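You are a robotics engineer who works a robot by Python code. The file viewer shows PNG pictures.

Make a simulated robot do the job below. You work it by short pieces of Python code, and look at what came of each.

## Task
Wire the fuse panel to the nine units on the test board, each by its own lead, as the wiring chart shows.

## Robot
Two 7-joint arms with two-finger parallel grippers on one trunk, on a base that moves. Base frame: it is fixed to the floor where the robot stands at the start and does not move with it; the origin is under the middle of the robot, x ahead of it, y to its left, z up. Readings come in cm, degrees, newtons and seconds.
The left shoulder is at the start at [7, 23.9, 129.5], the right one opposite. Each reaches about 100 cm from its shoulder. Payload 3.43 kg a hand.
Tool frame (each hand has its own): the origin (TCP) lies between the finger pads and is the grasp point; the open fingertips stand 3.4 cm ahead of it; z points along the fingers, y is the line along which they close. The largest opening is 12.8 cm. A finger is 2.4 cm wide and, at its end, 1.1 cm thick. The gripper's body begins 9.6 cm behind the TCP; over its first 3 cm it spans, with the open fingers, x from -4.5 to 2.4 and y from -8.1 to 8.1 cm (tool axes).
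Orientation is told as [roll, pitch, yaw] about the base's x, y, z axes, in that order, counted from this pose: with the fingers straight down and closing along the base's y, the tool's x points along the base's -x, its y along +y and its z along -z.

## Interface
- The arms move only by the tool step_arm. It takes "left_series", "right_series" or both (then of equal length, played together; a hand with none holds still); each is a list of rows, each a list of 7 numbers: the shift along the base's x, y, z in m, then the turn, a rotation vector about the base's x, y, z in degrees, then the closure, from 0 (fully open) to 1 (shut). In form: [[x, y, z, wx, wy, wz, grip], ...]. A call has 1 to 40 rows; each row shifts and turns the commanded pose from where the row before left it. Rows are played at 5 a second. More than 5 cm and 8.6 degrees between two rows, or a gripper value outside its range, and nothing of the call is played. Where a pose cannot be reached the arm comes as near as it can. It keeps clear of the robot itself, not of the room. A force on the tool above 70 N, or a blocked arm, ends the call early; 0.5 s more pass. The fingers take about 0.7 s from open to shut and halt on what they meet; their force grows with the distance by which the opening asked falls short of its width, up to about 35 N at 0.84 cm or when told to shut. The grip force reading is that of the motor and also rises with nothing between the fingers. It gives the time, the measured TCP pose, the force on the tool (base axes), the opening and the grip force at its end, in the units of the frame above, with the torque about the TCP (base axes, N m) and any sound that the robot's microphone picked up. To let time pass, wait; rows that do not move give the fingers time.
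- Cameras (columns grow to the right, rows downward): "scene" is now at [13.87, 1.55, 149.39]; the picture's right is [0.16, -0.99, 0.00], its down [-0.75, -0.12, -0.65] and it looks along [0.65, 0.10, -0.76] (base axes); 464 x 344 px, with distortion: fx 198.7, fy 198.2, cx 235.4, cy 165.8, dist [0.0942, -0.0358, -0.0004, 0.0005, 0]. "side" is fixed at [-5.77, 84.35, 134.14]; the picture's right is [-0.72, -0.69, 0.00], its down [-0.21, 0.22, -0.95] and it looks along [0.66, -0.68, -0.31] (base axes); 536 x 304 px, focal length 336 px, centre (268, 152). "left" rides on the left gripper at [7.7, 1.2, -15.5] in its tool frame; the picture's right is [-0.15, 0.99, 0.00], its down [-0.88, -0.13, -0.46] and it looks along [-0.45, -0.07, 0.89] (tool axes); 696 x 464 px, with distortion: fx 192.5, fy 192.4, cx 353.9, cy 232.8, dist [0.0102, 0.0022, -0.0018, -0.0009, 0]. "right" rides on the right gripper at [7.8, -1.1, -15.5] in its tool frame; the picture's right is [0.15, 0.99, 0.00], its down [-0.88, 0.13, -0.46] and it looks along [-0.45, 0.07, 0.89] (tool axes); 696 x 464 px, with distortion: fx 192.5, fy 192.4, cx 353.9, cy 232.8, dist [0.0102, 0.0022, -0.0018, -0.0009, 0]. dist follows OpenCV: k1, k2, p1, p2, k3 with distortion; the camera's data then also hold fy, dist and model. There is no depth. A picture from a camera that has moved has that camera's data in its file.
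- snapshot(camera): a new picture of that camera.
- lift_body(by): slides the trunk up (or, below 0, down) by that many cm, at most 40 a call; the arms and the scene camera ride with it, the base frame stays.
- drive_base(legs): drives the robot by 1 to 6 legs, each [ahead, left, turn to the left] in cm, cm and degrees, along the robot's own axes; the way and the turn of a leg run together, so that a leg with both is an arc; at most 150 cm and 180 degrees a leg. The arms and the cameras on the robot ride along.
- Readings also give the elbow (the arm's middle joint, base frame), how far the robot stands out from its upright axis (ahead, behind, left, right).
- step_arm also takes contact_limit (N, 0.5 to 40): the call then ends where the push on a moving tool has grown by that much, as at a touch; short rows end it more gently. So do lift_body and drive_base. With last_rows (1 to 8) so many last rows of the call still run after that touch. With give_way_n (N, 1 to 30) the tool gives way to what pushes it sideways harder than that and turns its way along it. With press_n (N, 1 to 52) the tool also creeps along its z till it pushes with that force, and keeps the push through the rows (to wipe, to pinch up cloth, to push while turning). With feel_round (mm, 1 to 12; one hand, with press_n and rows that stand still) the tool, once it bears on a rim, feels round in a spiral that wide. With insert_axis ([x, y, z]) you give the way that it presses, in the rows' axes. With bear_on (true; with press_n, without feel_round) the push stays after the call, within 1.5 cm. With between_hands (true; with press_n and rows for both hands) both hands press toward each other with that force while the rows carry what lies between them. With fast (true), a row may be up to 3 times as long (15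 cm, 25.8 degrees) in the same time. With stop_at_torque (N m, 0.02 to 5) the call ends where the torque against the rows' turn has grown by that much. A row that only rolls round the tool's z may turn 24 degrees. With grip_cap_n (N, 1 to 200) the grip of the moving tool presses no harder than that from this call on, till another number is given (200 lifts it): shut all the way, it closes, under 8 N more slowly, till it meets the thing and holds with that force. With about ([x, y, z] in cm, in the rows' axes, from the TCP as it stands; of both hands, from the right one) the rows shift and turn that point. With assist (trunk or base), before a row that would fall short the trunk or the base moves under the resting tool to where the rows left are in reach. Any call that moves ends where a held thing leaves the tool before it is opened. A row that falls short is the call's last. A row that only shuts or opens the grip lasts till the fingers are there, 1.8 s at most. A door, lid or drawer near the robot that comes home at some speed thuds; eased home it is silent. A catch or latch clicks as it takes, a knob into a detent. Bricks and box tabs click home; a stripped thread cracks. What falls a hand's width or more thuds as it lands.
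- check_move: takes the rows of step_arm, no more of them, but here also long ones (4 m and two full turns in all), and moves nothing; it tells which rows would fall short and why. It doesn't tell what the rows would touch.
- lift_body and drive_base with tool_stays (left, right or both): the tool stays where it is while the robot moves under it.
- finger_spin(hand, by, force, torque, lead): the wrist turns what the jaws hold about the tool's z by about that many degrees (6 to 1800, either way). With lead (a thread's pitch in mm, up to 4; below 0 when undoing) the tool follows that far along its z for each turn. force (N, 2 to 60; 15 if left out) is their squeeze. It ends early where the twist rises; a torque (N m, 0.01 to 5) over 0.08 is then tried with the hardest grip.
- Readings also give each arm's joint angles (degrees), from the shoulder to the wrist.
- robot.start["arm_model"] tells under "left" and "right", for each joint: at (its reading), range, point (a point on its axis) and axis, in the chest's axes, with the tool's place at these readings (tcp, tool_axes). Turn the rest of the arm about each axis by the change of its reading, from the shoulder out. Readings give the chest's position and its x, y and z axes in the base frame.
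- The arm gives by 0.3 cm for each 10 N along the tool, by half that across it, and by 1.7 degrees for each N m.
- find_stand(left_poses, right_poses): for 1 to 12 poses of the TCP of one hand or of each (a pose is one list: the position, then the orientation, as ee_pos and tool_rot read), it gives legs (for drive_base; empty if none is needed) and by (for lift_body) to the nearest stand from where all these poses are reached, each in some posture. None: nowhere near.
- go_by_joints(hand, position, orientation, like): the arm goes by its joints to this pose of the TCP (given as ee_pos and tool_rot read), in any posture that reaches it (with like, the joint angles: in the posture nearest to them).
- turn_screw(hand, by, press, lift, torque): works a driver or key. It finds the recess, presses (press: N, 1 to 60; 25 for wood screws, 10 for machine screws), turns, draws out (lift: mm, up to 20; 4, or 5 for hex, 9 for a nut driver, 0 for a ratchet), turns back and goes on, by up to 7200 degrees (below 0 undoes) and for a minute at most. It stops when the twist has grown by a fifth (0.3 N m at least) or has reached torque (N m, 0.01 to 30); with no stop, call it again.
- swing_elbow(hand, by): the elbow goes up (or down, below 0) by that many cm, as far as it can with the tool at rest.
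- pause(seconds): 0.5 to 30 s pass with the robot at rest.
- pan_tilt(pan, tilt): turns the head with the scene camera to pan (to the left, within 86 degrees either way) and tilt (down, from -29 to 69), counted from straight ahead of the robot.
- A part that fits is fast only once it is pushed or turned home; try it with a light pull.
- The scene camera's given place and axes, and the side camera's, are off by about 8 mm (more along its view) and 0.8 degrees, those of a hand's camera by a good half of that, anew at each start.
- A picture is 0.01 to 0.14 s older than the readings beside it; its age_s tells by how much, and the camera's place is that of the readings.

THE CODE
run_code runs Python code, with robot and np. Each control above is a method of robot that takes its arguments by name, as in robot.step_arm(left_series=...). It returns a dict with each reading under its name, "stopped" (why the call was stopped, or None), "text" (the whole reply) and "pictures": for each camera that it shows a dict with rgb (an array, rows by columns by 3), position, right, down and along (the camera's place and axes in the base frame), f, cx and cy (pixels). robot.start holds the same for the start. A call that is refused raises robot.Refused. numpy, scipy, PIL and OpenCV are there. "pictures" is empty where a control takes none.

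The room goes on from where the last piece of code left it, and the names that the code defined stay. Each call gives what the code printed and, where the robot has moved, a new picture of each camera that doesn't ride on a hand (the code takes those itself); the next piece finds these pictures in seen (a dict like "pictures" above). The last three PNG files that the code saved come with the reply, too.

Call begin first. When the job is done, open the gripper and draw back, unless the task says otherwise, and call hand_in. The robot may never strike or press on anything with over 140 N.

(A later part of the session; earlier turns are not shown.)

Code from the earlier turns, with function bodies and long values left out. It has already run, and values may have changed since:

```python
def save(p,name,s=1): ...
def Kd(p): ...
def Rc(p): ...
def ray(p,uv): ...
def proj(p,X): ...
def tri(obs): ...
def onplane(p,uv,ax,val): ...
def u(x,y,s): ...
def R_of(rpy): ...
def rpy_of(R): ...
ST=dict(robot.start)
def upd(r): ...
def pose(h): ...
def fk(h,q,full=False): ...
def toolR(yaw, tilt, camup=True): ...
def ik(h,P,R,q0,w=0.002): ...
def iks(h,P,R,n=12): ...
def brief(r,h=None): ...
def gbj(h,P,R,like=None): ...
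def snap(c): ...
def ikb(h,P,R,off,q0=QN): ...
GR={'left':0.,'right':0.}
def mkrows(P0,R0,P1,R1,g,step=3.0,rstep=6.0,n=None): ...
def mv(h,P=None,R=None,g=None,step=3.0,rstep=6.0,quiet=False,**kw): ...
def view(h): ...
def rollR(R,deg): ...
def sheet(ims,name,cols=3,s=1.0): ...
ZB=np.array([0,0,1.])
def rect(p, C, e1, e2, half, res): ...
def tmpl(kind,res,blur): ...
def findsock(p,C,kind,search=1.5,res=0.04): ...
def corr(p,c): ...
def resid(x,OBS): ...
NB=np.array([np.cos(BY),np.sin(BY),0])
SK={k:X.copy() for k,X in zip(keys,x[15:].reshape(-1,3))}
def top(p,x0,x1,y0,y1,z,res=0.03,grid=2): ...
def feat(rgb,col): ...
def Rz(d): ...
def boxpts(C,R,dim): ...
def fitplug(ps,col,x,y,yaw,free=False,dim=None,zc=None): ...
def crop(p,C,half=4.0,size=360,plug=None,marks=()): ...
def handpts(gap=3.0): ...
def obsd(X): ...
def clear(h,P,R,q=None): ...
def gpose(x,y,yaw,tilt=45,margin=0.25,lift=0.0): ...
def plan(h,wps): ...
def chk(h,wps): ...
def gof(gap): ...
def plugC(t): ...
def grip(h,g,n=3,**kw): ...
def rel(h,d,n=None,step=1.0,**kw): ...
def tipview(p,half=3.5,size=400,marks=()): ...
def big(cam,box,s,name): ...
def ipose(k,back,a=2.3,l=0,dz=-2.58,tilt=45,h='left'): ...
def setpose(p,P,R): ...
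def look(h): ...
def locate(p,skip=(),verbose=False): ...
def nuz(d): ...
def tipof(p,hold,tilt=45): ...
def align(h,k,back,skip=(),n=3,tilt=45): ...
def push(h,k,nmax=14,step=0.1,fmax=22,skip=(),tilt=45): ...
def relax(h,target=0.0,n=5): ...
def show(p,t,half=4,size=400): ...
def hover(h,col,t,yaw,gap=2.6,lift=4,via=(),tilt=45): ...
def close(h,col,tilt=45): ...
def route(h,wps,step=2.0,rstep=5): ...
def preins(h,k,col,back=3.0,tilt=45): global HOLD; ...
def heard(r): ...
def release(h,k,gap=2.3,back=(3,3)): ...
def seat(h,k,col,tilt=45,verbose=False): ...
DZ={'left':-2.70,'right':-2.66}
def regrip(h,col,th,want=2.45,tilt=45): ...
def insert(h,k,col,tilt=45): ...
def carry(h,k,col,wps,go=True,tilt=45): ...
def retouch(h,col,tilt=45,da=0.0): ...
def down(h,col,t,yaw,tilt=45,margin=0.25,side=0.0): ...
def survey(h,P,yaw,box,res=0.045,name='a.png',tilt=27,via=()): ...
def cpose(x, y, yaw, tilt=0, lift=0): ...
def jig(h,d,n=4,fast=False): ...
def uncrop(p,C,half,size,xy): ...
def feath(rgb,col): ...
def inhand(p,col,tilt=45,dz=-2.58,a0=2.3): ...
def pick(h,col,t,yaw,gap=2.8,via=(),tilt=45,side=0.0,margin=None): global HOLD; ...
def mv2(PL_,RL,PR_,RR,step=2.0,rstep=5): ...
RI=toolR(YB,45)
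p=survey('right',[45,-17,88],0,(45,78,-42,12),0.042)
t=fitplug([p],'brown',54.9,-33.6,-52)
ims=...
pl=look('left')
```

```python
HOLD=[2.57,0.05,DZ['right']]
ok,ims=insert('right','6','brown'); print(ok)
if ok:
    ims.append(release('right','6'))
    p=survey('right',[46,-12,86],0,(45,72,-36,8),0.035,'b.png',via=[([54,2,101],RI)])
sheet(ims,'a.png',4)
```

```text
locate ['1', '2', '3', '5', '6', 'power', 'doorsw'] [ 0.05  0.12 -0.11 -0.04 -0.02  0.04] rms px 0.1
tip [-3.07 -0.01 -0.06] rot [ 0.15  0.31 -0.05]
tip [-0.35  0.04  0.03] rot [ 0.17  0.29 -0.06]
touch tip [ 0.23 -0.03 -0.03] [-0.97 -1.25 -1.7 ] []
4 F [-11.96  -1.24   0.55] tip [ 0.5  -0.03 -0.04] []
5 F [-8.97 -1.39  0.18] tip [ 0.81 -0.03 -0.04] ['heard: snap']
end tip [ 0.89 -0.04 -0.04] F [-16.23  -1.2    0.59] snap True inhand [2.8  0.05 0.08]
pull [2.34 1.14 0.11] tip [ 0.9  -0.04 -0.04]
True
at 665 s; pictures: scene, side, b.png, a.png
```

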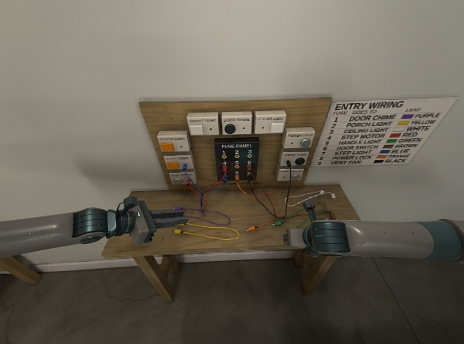

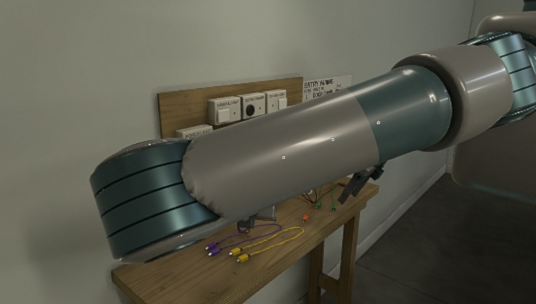

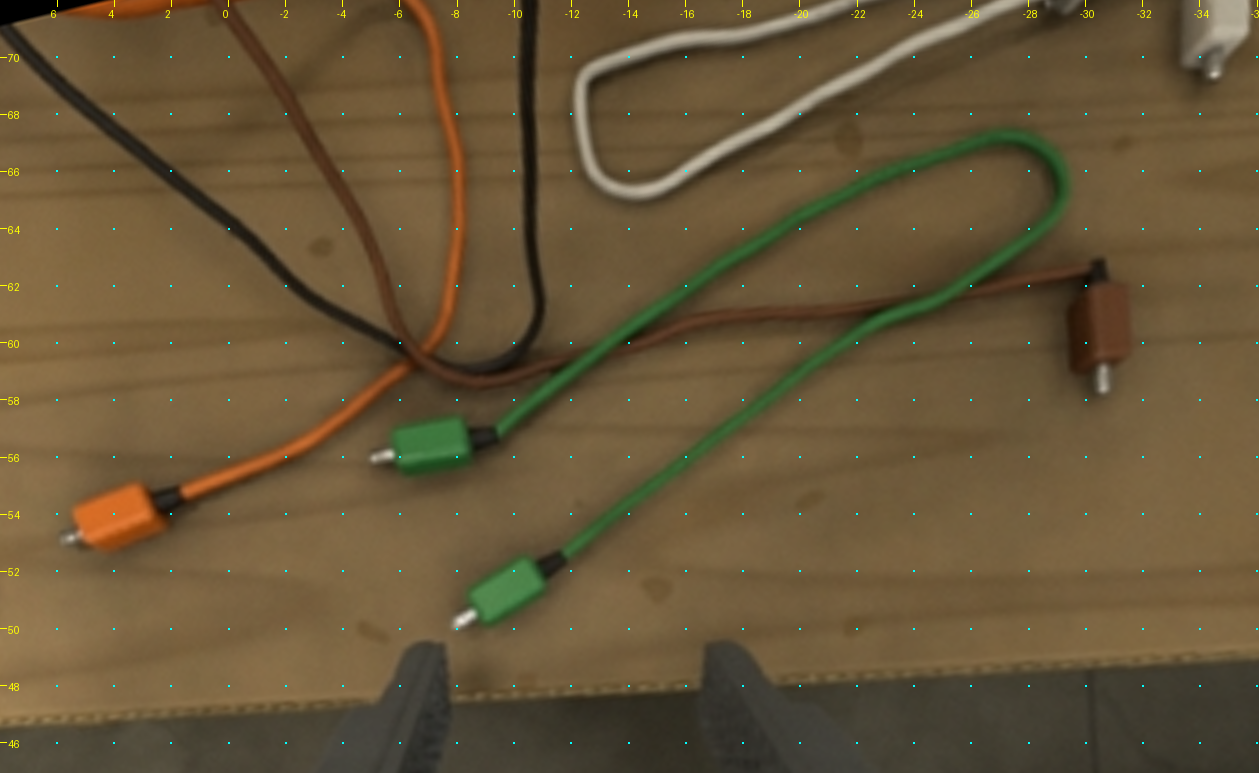

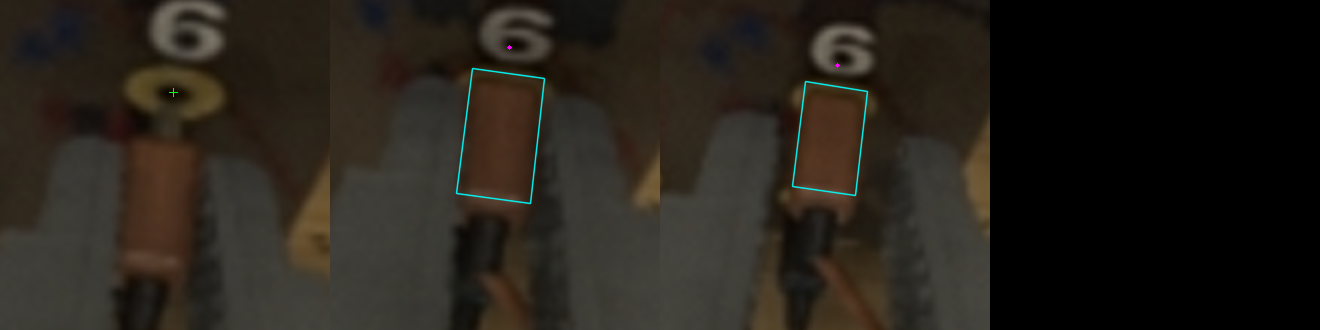

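```python
def pinch(h,x,y,yaw,tilt=5,gap=2.0,via=()):
    GR[h]=gof(gap); route(h,list(via)+[cpose(x,y,yaw,tilt,4),cpose(x,y,yaw,tilt,1.2)],step=2.5)
    P,R=cpose(x,y,yaw,tilt,0); print(clear(h,P,R,ST[h+'_joint angles']))
    d=P-look(h)['P']; d[2]=0; rel(h,d,n=1)
    for i in range(3):
        r=rel(h,[0,0,P[2]-0.6-pose(h)[0][2]],step=0.12,contact_limit=3.5); z=r[h+'_ee_pos'][2]-P[2]; print('touch',round(z,2))
        if z<0.2: break
    rel(h,[0,0,0.06],n=1)
    r=grip(h,1.0,6,grip_cap_n=15); print('gap',r[h+'_finger_gap'])
    return r[h+'_finger_gap']
def unpinch(h,gap=2.2,up=4):
    grip(h,gof(gap),3,grip_cap_n=200); rel(h,[0,0,up])
g=pinch('right',65.4,-29.2,0,9,via=[([54,-27,88],toolR(0,15))])
ims=[crop(look('right'),[63,-27,78.3],10,400)]
if 0.2<g<0.5:
    route('right',[cpose(65,-29.5,-5,9,3.5),cpose(59,-31.5,-15,9,3.5),cpose(53.5,-32,-25,9,2.5),cpose(53.2,-32,-25,9,0.3)],step=1.0)
    unpinch('right')
    p=survey('right',[46,-22,86],0,(45,72,-42,0),0.04,'b.png')
sheet(ims,'a.png',1)
```

```text
{'fing': 7.0, 'body': 2.7, 'tab': 12.3, 'arm': 5.6}
touch 0.15
gap 0.3
at 686 s; pictures: scene, side, b.png, a.png
```

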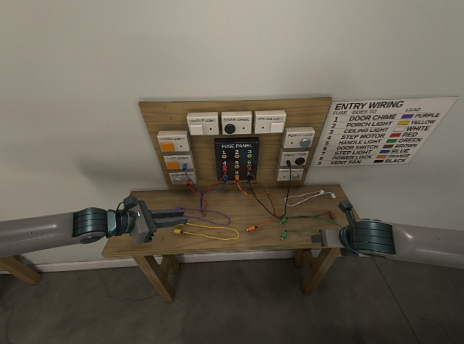

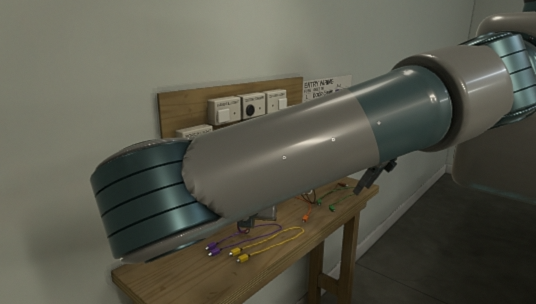

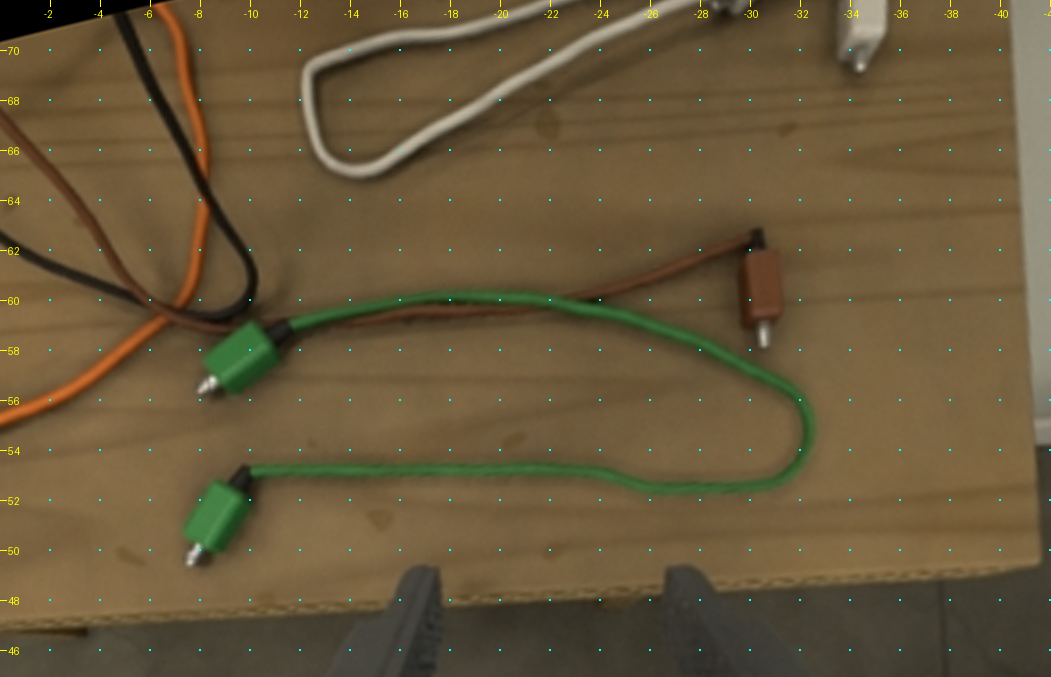

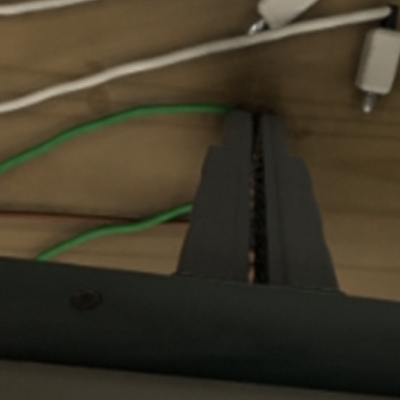

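```python
def yawroute(h,P0,P1,y0,y1,t0,t1,step=2.0,rstep=7):
    n=max(1,int(np.ceil(abs(y1-y0)/60))); wps=[]
    for i in range(1,n+1):
        f=i/n; wps.append((np.array(P0,float)*(1-f)+np.array(P1,float)*f,toolR(y0+(y1-y0)*f,t0+(t1-t0)*f)))
    return wps
t=fitplug([p],'brown',60.4,-30.5,177); print(t)
wps=yawroute('right',[50,-26,90],[58,-30,88],0,-183,15,0)+[cpose(t[0],t[1],-183,0,4)]
plan('right',wps+yawroute('right',cpose(t[0],t[1],-183,0,1)[0],cpose(63.5,-29.5,-55,0,1)[0],-183,-55,0,0))
```

```text
[ 60.3  -30.2  184.81]
   [ 52.  -27.   89.5] [ 65.  56. -83. 112.  60. -85. -76.] err 0.0 {'fing': 17.6, 'body': 13.9, 'tab': 17.1, 'arm': 16.3}
   [ 54. -28.  89.] [ 62.  52. -77. 102.  67. -90. -40.] err 0.0 {'fing': 15.7, 'body': 10.2, 'tab': 19.9, 'arm': 11.3}
   [ 56.  -29.   88.5] [ 59.  51. -71.  94.  71. -90.  -2.] err 0.0 {'fing': 15.3, 'body': 8.9, 'tab': 19.8, 'arm': 9.3}
   [ 58. -30.  88.] [ 56.  51. -65.  91.  69. -88.  39.] err 0.0 {'fing': 13.7, 'body': 9.2, 'tab': 19.6, 'arm': 9.3}
   [ 60.3 -30.2  85.4] [ 56.  47. -66.  84.  68. -85.  35.] err 0.0 {'fing': 11.7, 'body': 7.0, 'tab': 17.0, 'arm': 7.7}
   [ 61.4 -30.   82.4] [ 57.  46. -71.  78.  69. -80.  -9.] err 0.0 {'fing': 11.8, 'body': 7.6, 'tab': 14.0, 'arm': 6.7}
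   [ 62.4 -29.7  82.4] [ 60.  45. -75.  76.  71. -78. -52.] err 0.0 {'fing': 9.8, 'body': 5.2, 'tab': 14.0, 'arm': 5.7}
   [ 63.5 -29.5  82.4] [ 63.  43. -79.  73.  73. -77. -95.] err 0.0 {'fing': 8.5, 'body': 3.5, 'tab': 14.0, 'arm': 4.8}
at 686 s; pictures: none, as the robot has not moved
```

```python
GR['right']=gof(2.2); route('right',[([50,-26,90],toolR(0,15))]+wps,step=3,rstep=8)
p=look('right'); t=fitplug([p],'brown',*t); print(t); ims=[show(p,t,5,400)]
def vgrab(h,x,y,yaw,tilt=0,z=0.55):
    P,R=cpose(x,y,yaw,tilt,z); mv(h,P+[0,0,1.3],R,step=1.5,quiet=True)
    d=P-look(h)['P']; rel(h,[d[0],d[1],0],n=1); r=rel(h,[0,0,P[2]-pose(h)[0][2]],step=0.15,contact_limit=4)
    r=grip(h,1.0,4); print('gap',r[h+'_finger_gap'],'z',r[h+'_ee_pos'][2]-P[2],r[h+'_contact_force']); return r[h+'_finger_gap']
g=vgrab('right',t[0]-0.2,t[1],-181); ims.append(crop(look('right'),plugC(t),5,400))
if 1.15<g<1.45:
    rel('right',[0,0,0.8])
    route('right',yawroute('right',pose('right')[0],cpose(62.8,-30,-55,0,1.35)[0],-181,-55,0,0),step=1,rstep=6)
    rel('right',[0,0,-0.78]); grip('right',gof(2.4),3); rel('right',[0,0,4])
    p=look('right'); t=fitplug([p],'brown',62.7,-29.8,-55); print(t); ims.append(show(p,t,8,400))
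sheet(ims,'a.png',3)
```

```text
[ 60.54 -30.11 190.22]
gap 1.28 z 0.03999999999999204 [0.3, -0.3, 0.5]
[ 62.98 -30.17 -71.85]
at 709 s; pictures: scene, side, a.png
```

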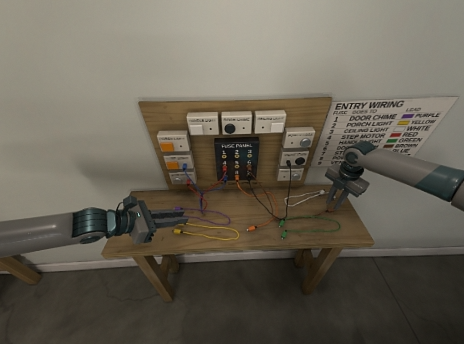

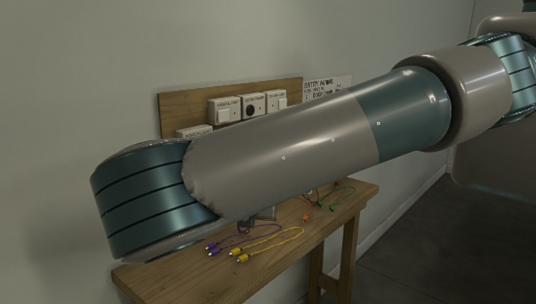

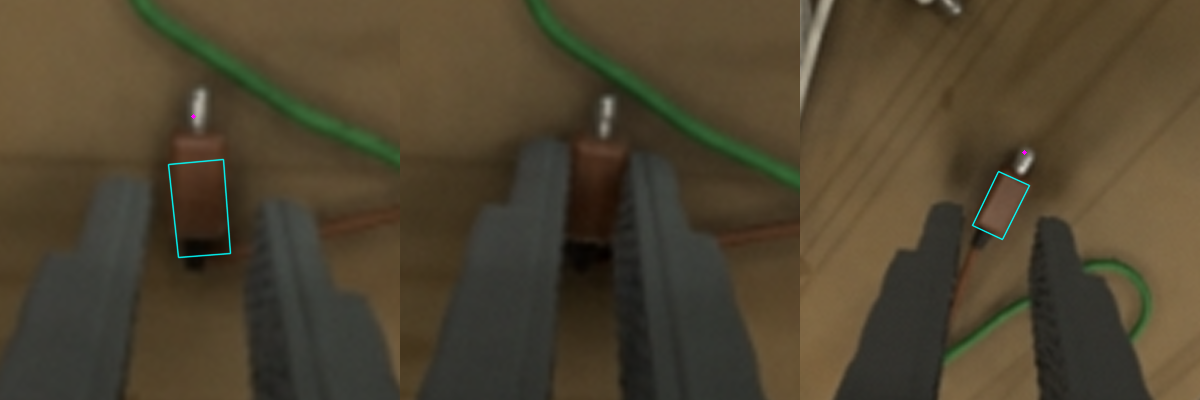

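```python
p=survey('right',[50,-22,87],-10,(48,72,-40,-2),0.05,'b.png')
ims=pick('right','brown',t,-50,2.7)
sheet(ims,'a.png',4)
```

```text
{'fing': 9.5, 'body': 7.8, 'tab': 10.9, 'arm': 14.3} [ 59.  43. -89. 102.  22. -94. -64.]
plug [ 63.05 -30.28 -73.58]
touch -0.06 [0.7, 0.0, 1.1] True
gap 1.27 gf 35.1 F [-0.2, 0.4, 0.3] z 81.12 inhand [ 2.92  0.05 -2.19]
gap 1.3 gf 31.3 F [0.6, -0.3, -0.3] z 81.37 inhand [ 2.76  0.06 -1.05]
at 725 s; pictures: scene, side, b.png, a.png
```

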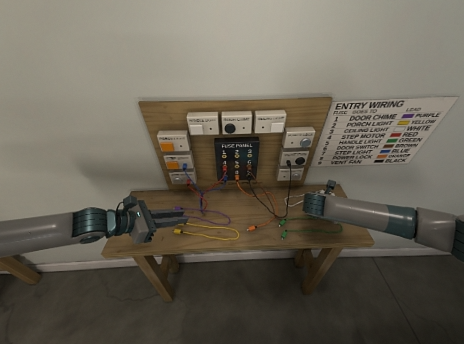

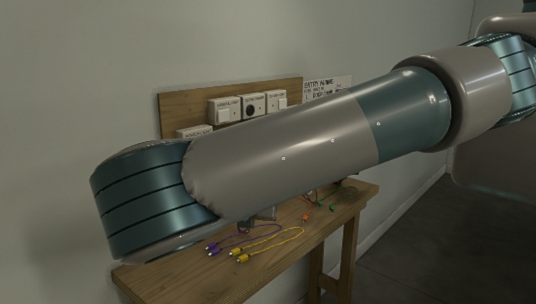

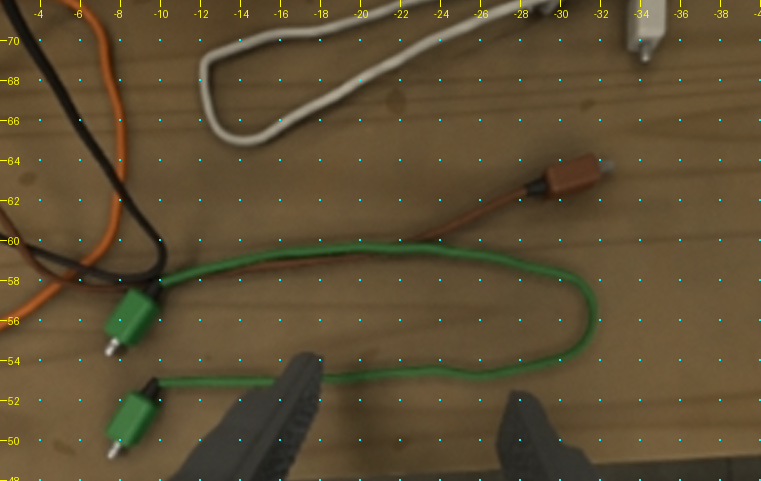

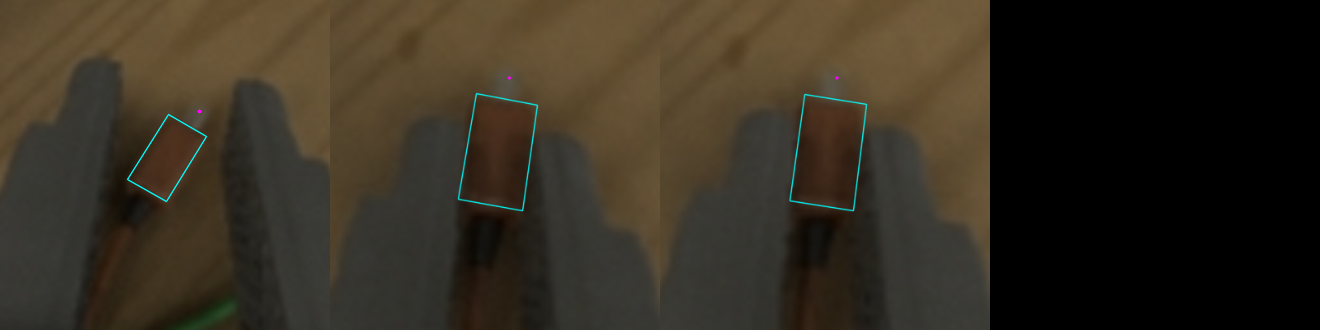

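```python
rel('right',[0,0,1.5])
route('right',[([64,-27,86],toolR(-25,45)),([64,-22,91.6],RI)],step=1.2)
mv('left',[50,14,90],toolR(-60,55),quiet=True)
sheet([crop(look('left'),[60,-16,82],16,600),crop(look('right'),[64,-15,82],14,600)],'a.png',2)
```

```text
at 731 s; pictures: scene, side, a.png
```

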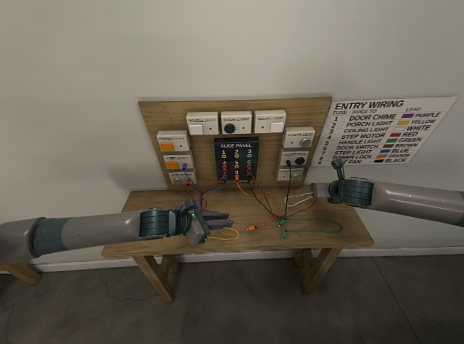

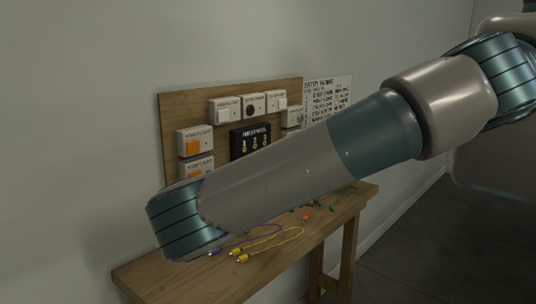

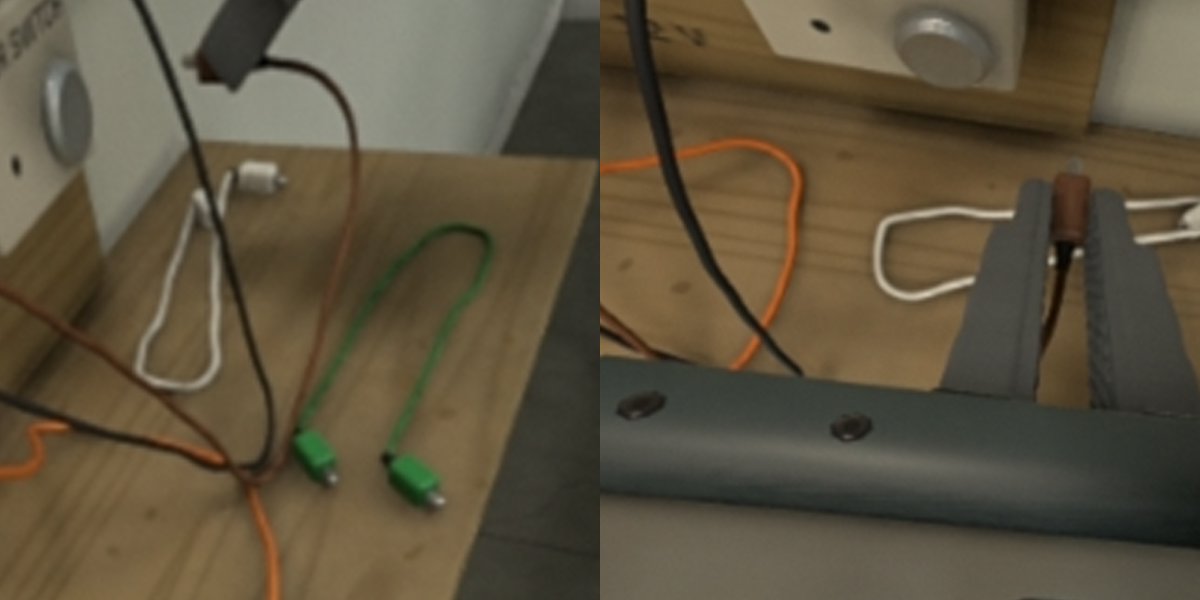

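```python
p,th,im=preins('right','doorsw','brown',back=2.5)
sheet([crop(look('left'),[64,-11,88],12,500),crop(p,SK['doorsw']-NB*4,9,500,marks=[SK['doorsw']])],'a.png',2)
```

```text
inhand [ 2.74  0.08 -1.14] gap 1.3 F [0.7, -0.1, -0.3] [ 69.  43. -96. 112.  22. -67. -96.]
at 734 s; pictures: scene, side, a.png
```

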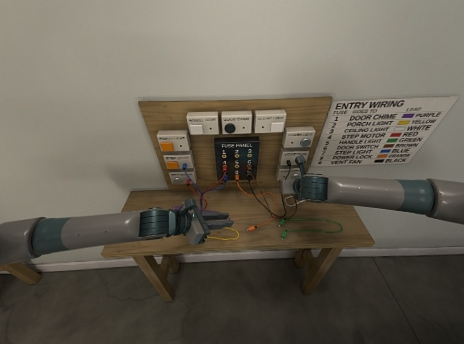

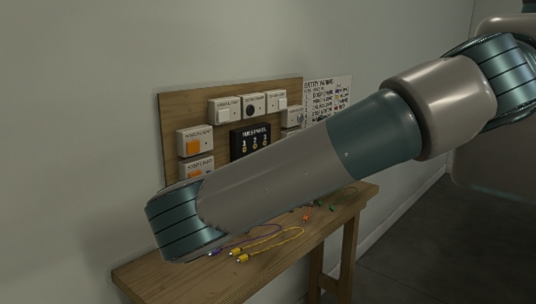

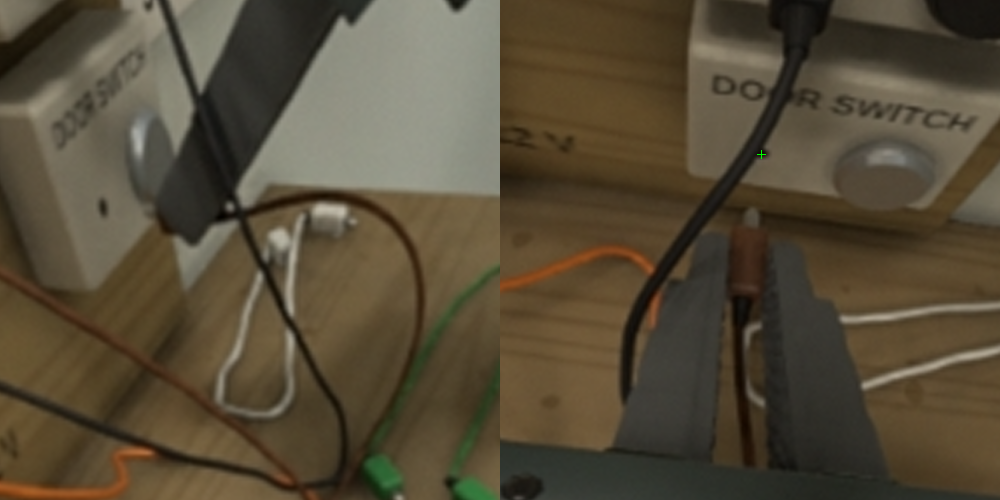

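```python
HOLD=[2.74,0.07,DZ['right']]
ok,ims=insert('right','doorsw','brown'); print(ok)
if ok: ims.append(release('right','doorsw',back=(2,2)))
sheet(ims,'a.png',4)
```

```text
locate ['5'] [ 0.01  0.01  0.02  0.02 -0.01 -0.01] rms px 0.0
tip [-2.47  0.07 -0.  ] rot [ 0.22 -0.45  0.13]
tip [-0.37  0.13 -0.05] rot [ 0.1  -0.45  0.12]
tip [-0.42  0.01  0.03] rot [ 0.11 -0.44  0.21]
touch tip [ 0.22  0.05 -0.  ] [-1.46  2.68 -0.6 ] []
4 F [-10.92   0.12   1.66] tip [ 0.4  -0.05  0.06] []
5 F [-9.8   0.06  0.65] tip [ 0.69 -0.03  0.02] ['heard: snap']
end tip [ 0.86  0.02 -0.02] F [-15.54  -0.08   1.14] snap True inhand [ 2.76  0.16 -1.69]
pull [ 4.28  1.53 -1.92] tip [ 0.89  0.02 -0.02]
True
at 759 s; pictures: scene, side, a.png
```

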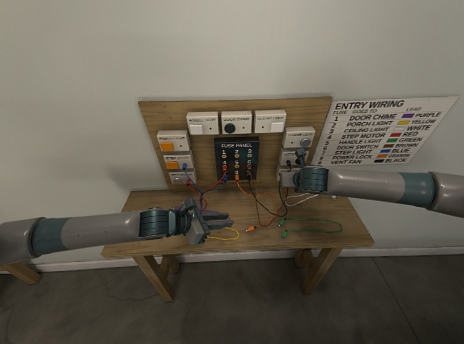

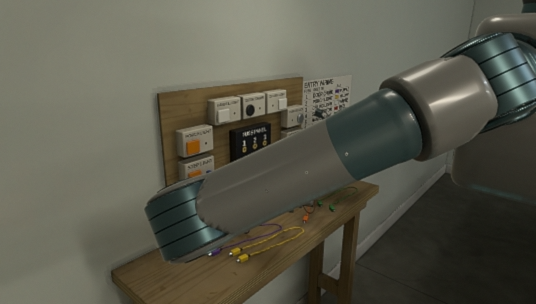

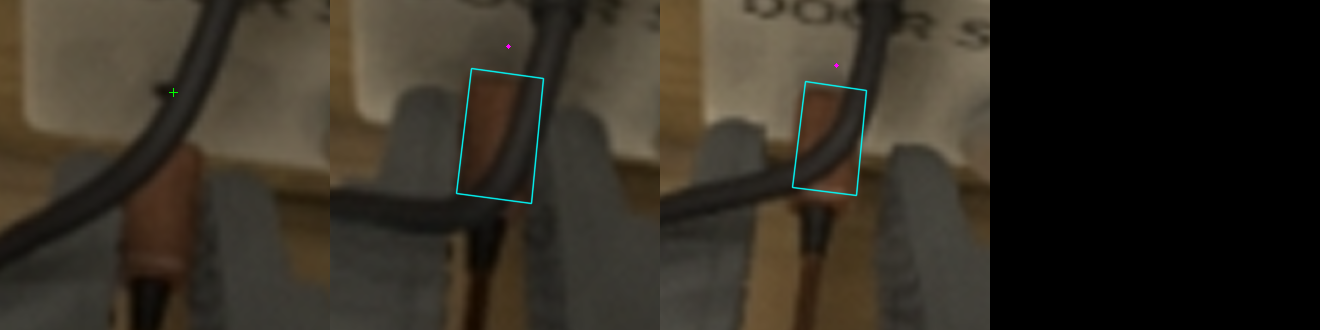

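```python
rel('right',-NB*7+ZB*6,contact_limit=5); print(ST['stopped'])
route('left',[([52,42,100],toolR(0,45))],step=3)
p=survey('right',[45,-4,87],0,(45,74,-34,16),0.04)
t=fitplug([p],'orange',53.7,3.5,112); print(t)
plan('right',[([48,-2,88],toolR(50,45)),gpose(t[0],t[1],88,lift=4),gpose(t[0],t[1],88)])
```

```text
None
[ 53.43   3.83 116.47]
   [48 -2 88] [  70.   48. -111.  126.   15.  -39. -119.] err 0.0 {'fing': 19.9, 'body': 20.9, 'tab': 13.6, 'arm': 21.3}
   [53.4  1.5 85.3] [  93.   27. -144.   97.   23.   13. -130.] err 0.0 {'fing': 15.3, 'body': 10.8, 'tab': 10.9, 'arm': 11.9}
   [53.4  1.5 81.3] [  88.   26. -142.   93.   22.   14. -132.] err 0.0 {'fing': 15.3, 'body': 10.8, 'tab': 6.9, 'arm': 11.9}
at 769 s; pictures: scene, side, a.png
```

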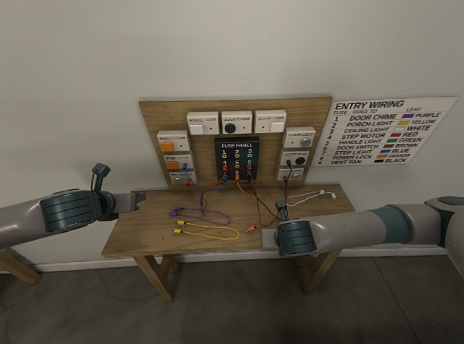

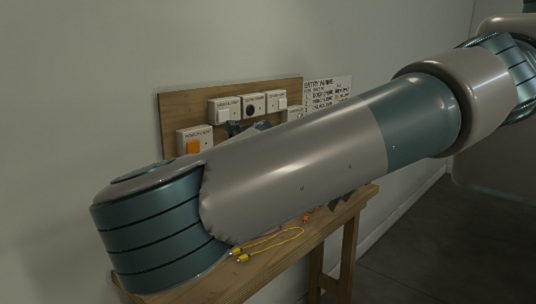

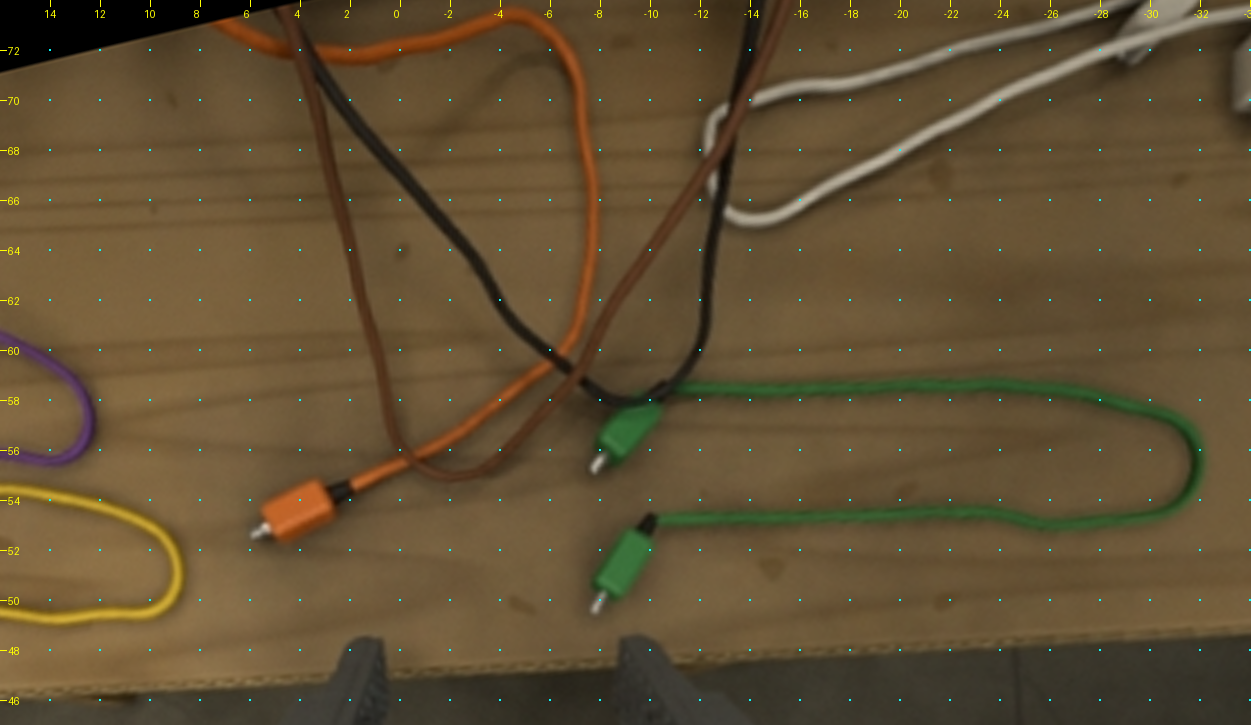

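```python
ims=pick('right','orange',t,86,2.9,via=[([48,-2,88],toolR(50,45))])
sheet(ims,'a.png',4)
```

```text
{'fing': 15.7, 'body': 11.5, 'tab': 10.8, 'arm': 13.1} [  93.   28. -144.  100.   29.   10. -135.]
plug [ 53.28   3.55 113.81]
touch -0.05 [-0.1, -1.3, 0.0] True
gap 1.28 gf 34.9 F [0.9, 0.4, 0.0] z 81.19 inhand [ 3.04  0.05 -2.2 ]
gap 1.27 gf 34.9 F [0.2, 0.3, 0.5] z 81.23 inhand [ 3.24  0.03 -1.88]
gap 1.26 gf 35.4 F [0.2, 0.6, -0.5] z 81.37 inhand [ 2.87  0.05 -1.76]
at 786 s; pictures: scene, side, a.png
```

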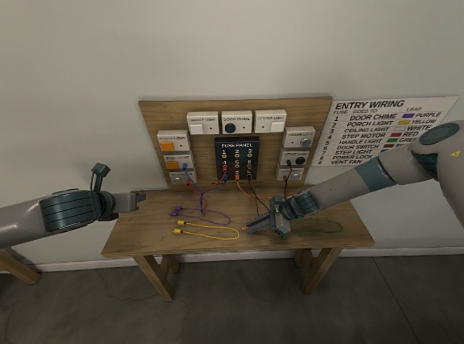

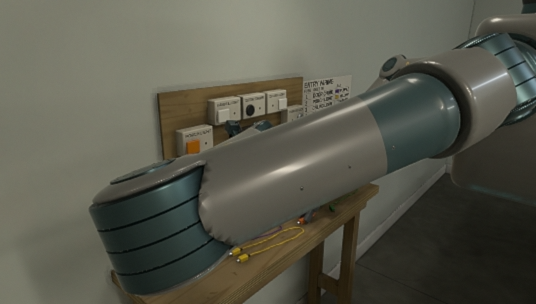

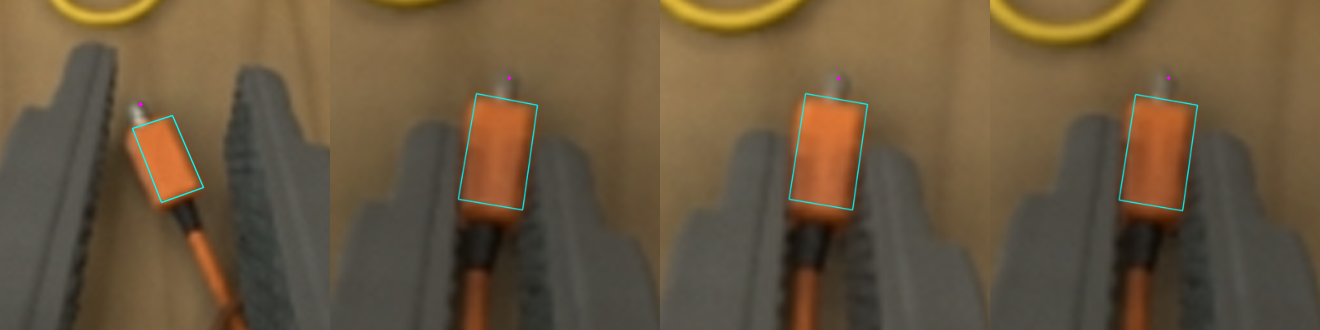

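```python
def regrip(h,col,th,want=2.45,tilt=45,gap=2.3):
    A=pose(h)[1][:,2].copy(); A[2]=0; A/=np.linalg.norm(A)
    grip(h,gof(gap),3); rel(h,-A*(want-th[0]),n=2); return close(h,col,tilt)
th,im=regrip('right','orange',[2.87],2.35); sheet([im],'a.png',1)
```

```text
gap 1.27 gf 34.9 F [-0.1, -0.2, 0.1] z 81.36 inhand [ 2.7   0.05 -1.57]
at 789 s; pictures: scene, side, a.png
```

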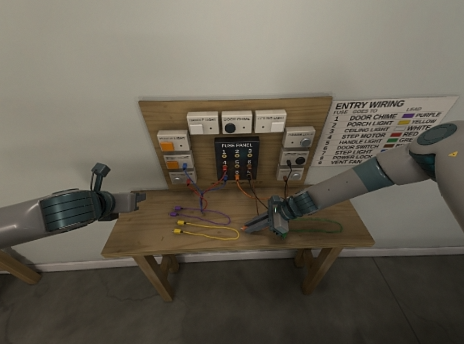

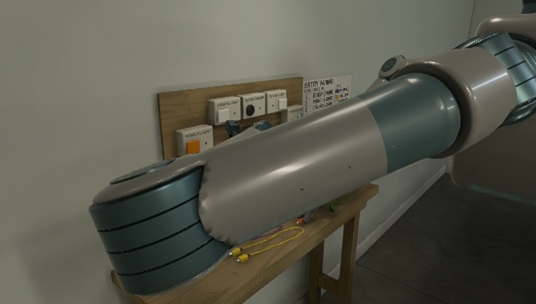

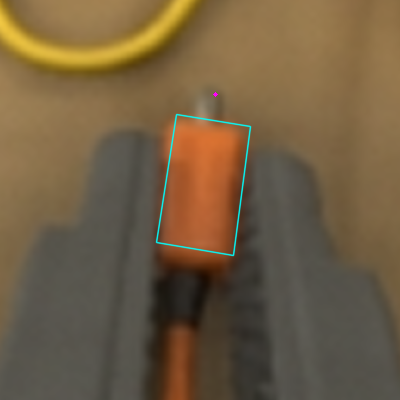

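```python
HOLD=[th[0],th[1],DZ['right']]
wps=[([50,3,88],toolR(70,45)),([51,-1,97],toolR(30,45)),([56,-8,106],RI)]
plan('right',wps)
ok,ims=carry('right','power','orange',wps,go=False)
big('scene',(150,100,380,260),4,'b.png'); sheet(ims,'a.png',1)
```

```text
[50  3 88] [  85.   38. -126.  115.   26.  -17. -130.] err 0.0 {'fing': 16.2, 'body': 12.5, 'tab': 8.1, 'arm': 13.9}
   [51 -1 97] [  79.   42. -107.  134.   21.  -65.  -99.] err 0.0 {'fing': 16.9, 'body': 17.1, 'tab': 15.1, 'arm': 21.5}
   [ 56  -8 106] [ 87.  42. -99. 135.  35. -85. -86.] err 0.0 {'fing': 12.0, 'body': 18.9, 'tab': 24.1, 'arm': 25.1}
inhand [ 2.62  0.06 -1.3 ] gap 1.27 F [0.3, 0.2, -0.8] [  89.   46.  -93.  122.   42.  -76. -100.]
at 798 s; pictures: scene, side, b.png, a.png
```

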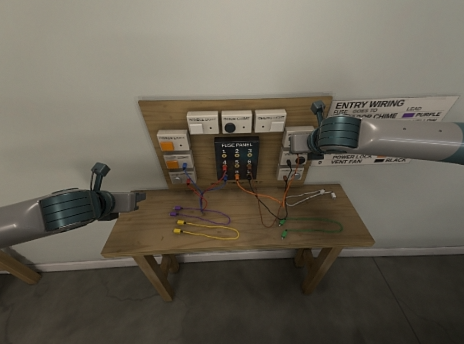

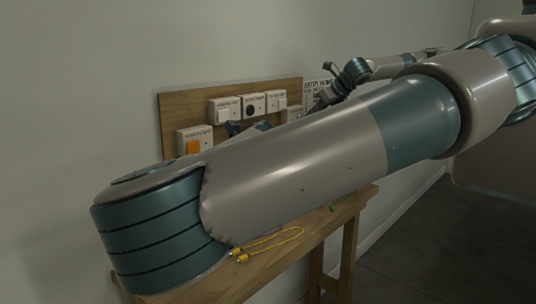

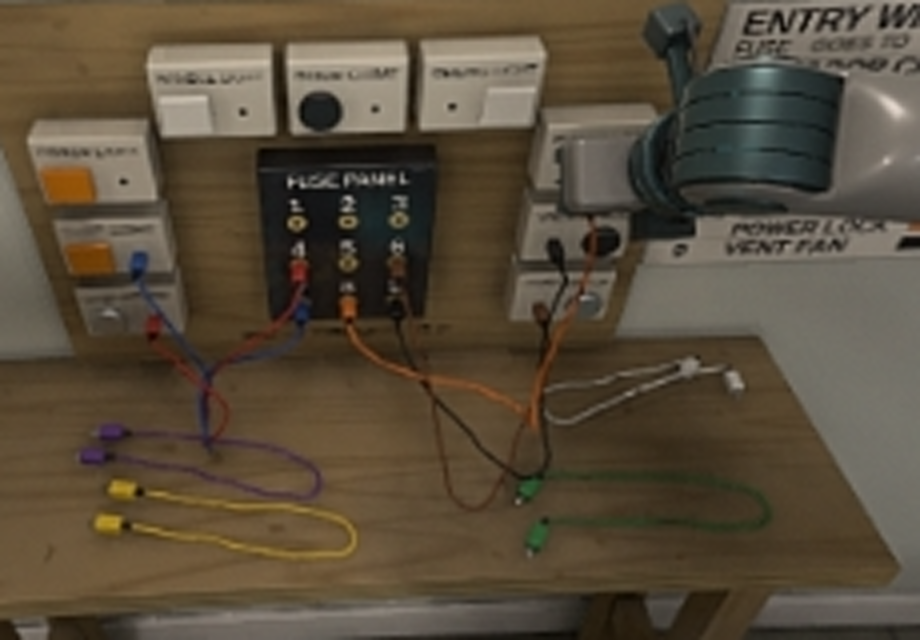

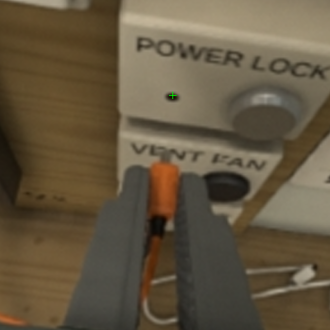

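```python
HOLD=[2.66,0.06,DZ['right']]
ok,ims=insert('right','power','orange'); print(ok)
if ok:
    ims.append(release('right','power'))
    p=survey('right',[45,-12,87],0,(45,74,-38,14),0.04,'b.png',via=[([56,-13,109],RI),([50,-13,96],toolR(0,35))])
sheet(ims,'a.png',4)
```

```text
locate ['1', '2', '3', 'chime', 'ceiling', 'power'] [ 0.07 -0.01  0.08  0.05  0.04  0.01] rms px 0.08
tip [-3.14 -0.05 -0.08] rot [-0.06  0.33  0.33]
tip [-0.39  0.11  0.04] rot [-0.05  0.39  0.3 ]
tip [-0.33 -0.01 -0.08] rot [-0.02  0.36  0.33]
tip [-0.32  0.   -0.04] rot [-0.03  0.33  0.35]
touch tip [ 0.23 -0.07 -0.06] [-1.12  1.56 -0.6 ] []
4 F [-11.61  -0.11   0.41] tip [ 0.48 -0.05 -0.09] []
5 F [-9.08 -0.17 -0.33] tip [ 0.85 -0.02 -0.13] ['heard: snap']
end tip [ 0.92 -0.01 -0.14] F [-16.23  -0.37   0.46] snap True inhand [ 2.64  0.07 -1.2 ]
pull [2.4  0.81 0.01] tip [ 0.88 -0.04 -0.11]
True
at 827 s; pictures: scene, side, b.png, a.png
```

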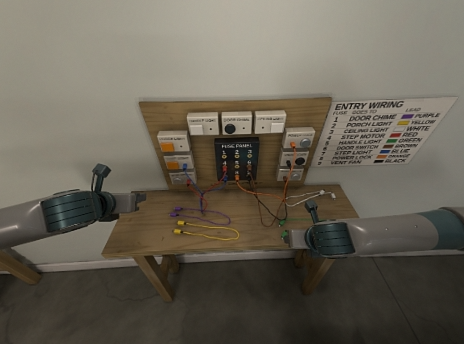

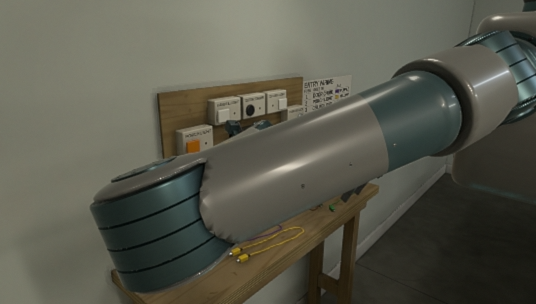

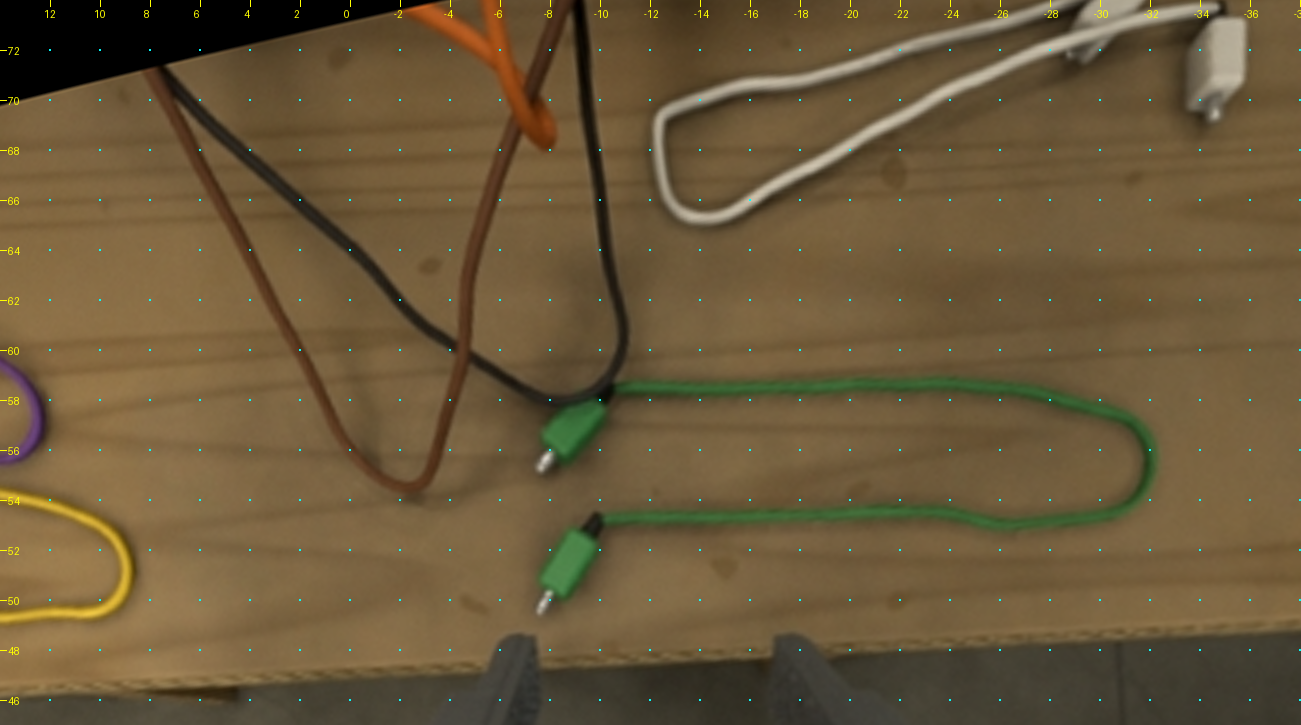

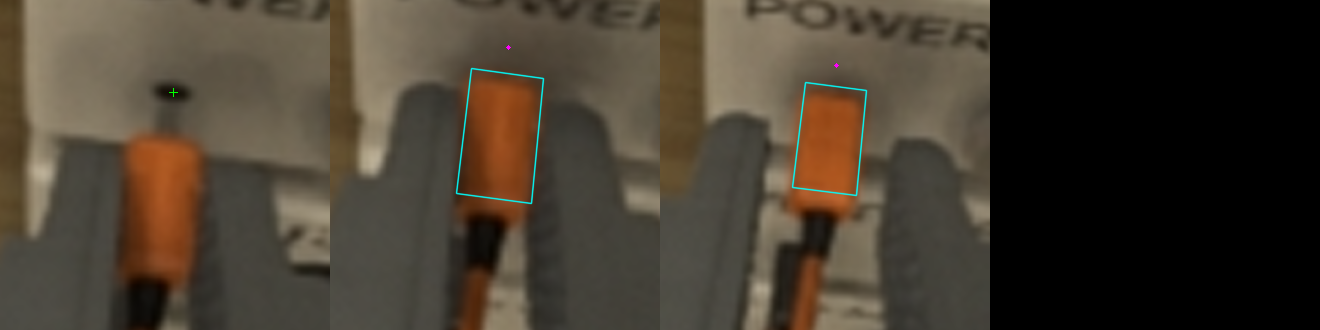

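```python
g=pinch('right',55.4,-32.0,0,9)
if 0.2<g<0.5:
    route('right',[cpose(55.2,-33,0,9,0.4),cpose(53.8,-37.8,0,9,0.3)],step=0.6)
    unpinch('right')
p=survey('right',[45,-18,87],0,(45,70,-42,4),0.04)
```

```text
{'fing': 16.8, 'body': 10.4, 'tab': 12.3, 'arm': 15.5}
touch 0.08
gap 0.32
at 845 s; pictures: scene, side, a.png
```

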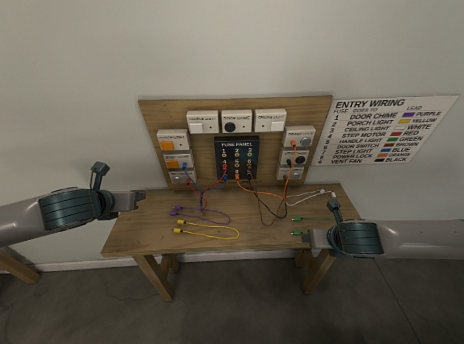

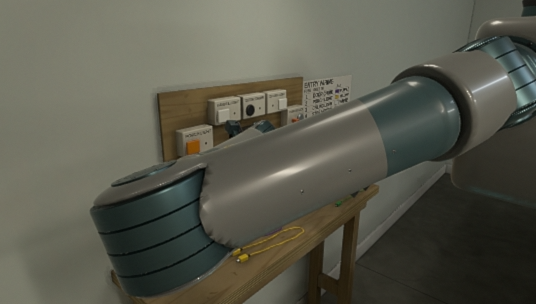

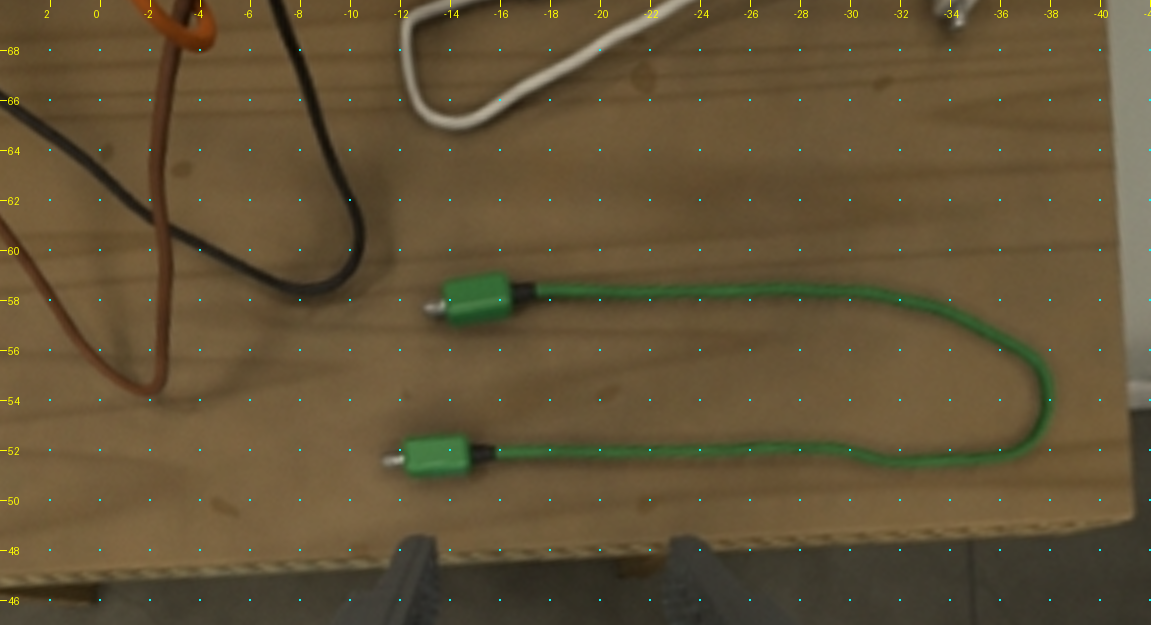

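```python
t=fitplug([p],'green',51.7,-13.5,92); print(t)
plan('right',[([48,-18,88],toolR(45,45)),gpose(t[0],t[1],78,lift=4)])
ims=pick('right','green',t,78,2.6,via=[([48,-18,88],toolR(45,45))])
sheet(ims,'a.png',4)
```

```text
[ 51.62 -13.58  92.65]
   [ 48 -18  88] [  74.   68. -116.  124.   21.  -23. -130.] err 0.0 {'fing': 19.6, 'body': 22.9, 'tab': 13.7, 'arm': 22.0}
   [ 51.1 -15.8  85.3] [  94.   50. -144.  102.   -1.   16. -116.] err 0.0 {'fing': 17.2, 'body': 14.5, 'tab': 10.9, 'arm': 16.9}
{'fing': 17.3, 'body': 14.6, 'tab': 10.7, 'arm': 16.9} [  96.   49. -148.  102.   10.   16. -128.]
plug [ 51.6  -13.69  92.46]
touch -0.01 [-1.4, -0.2, 1.0] True
gap 1.3 gf 35.0 F [-0.3, -0.8, -0.4] z 81.51 inhand [ 2.31  0.02 -1.22]
gap 1.26 gf 34.7 F [-0.3, 0.1, -0.6] z 81.33 inhand [ 2.59  0.02 -1.24]
at 859 s; pictures: scene, side, a.png
```

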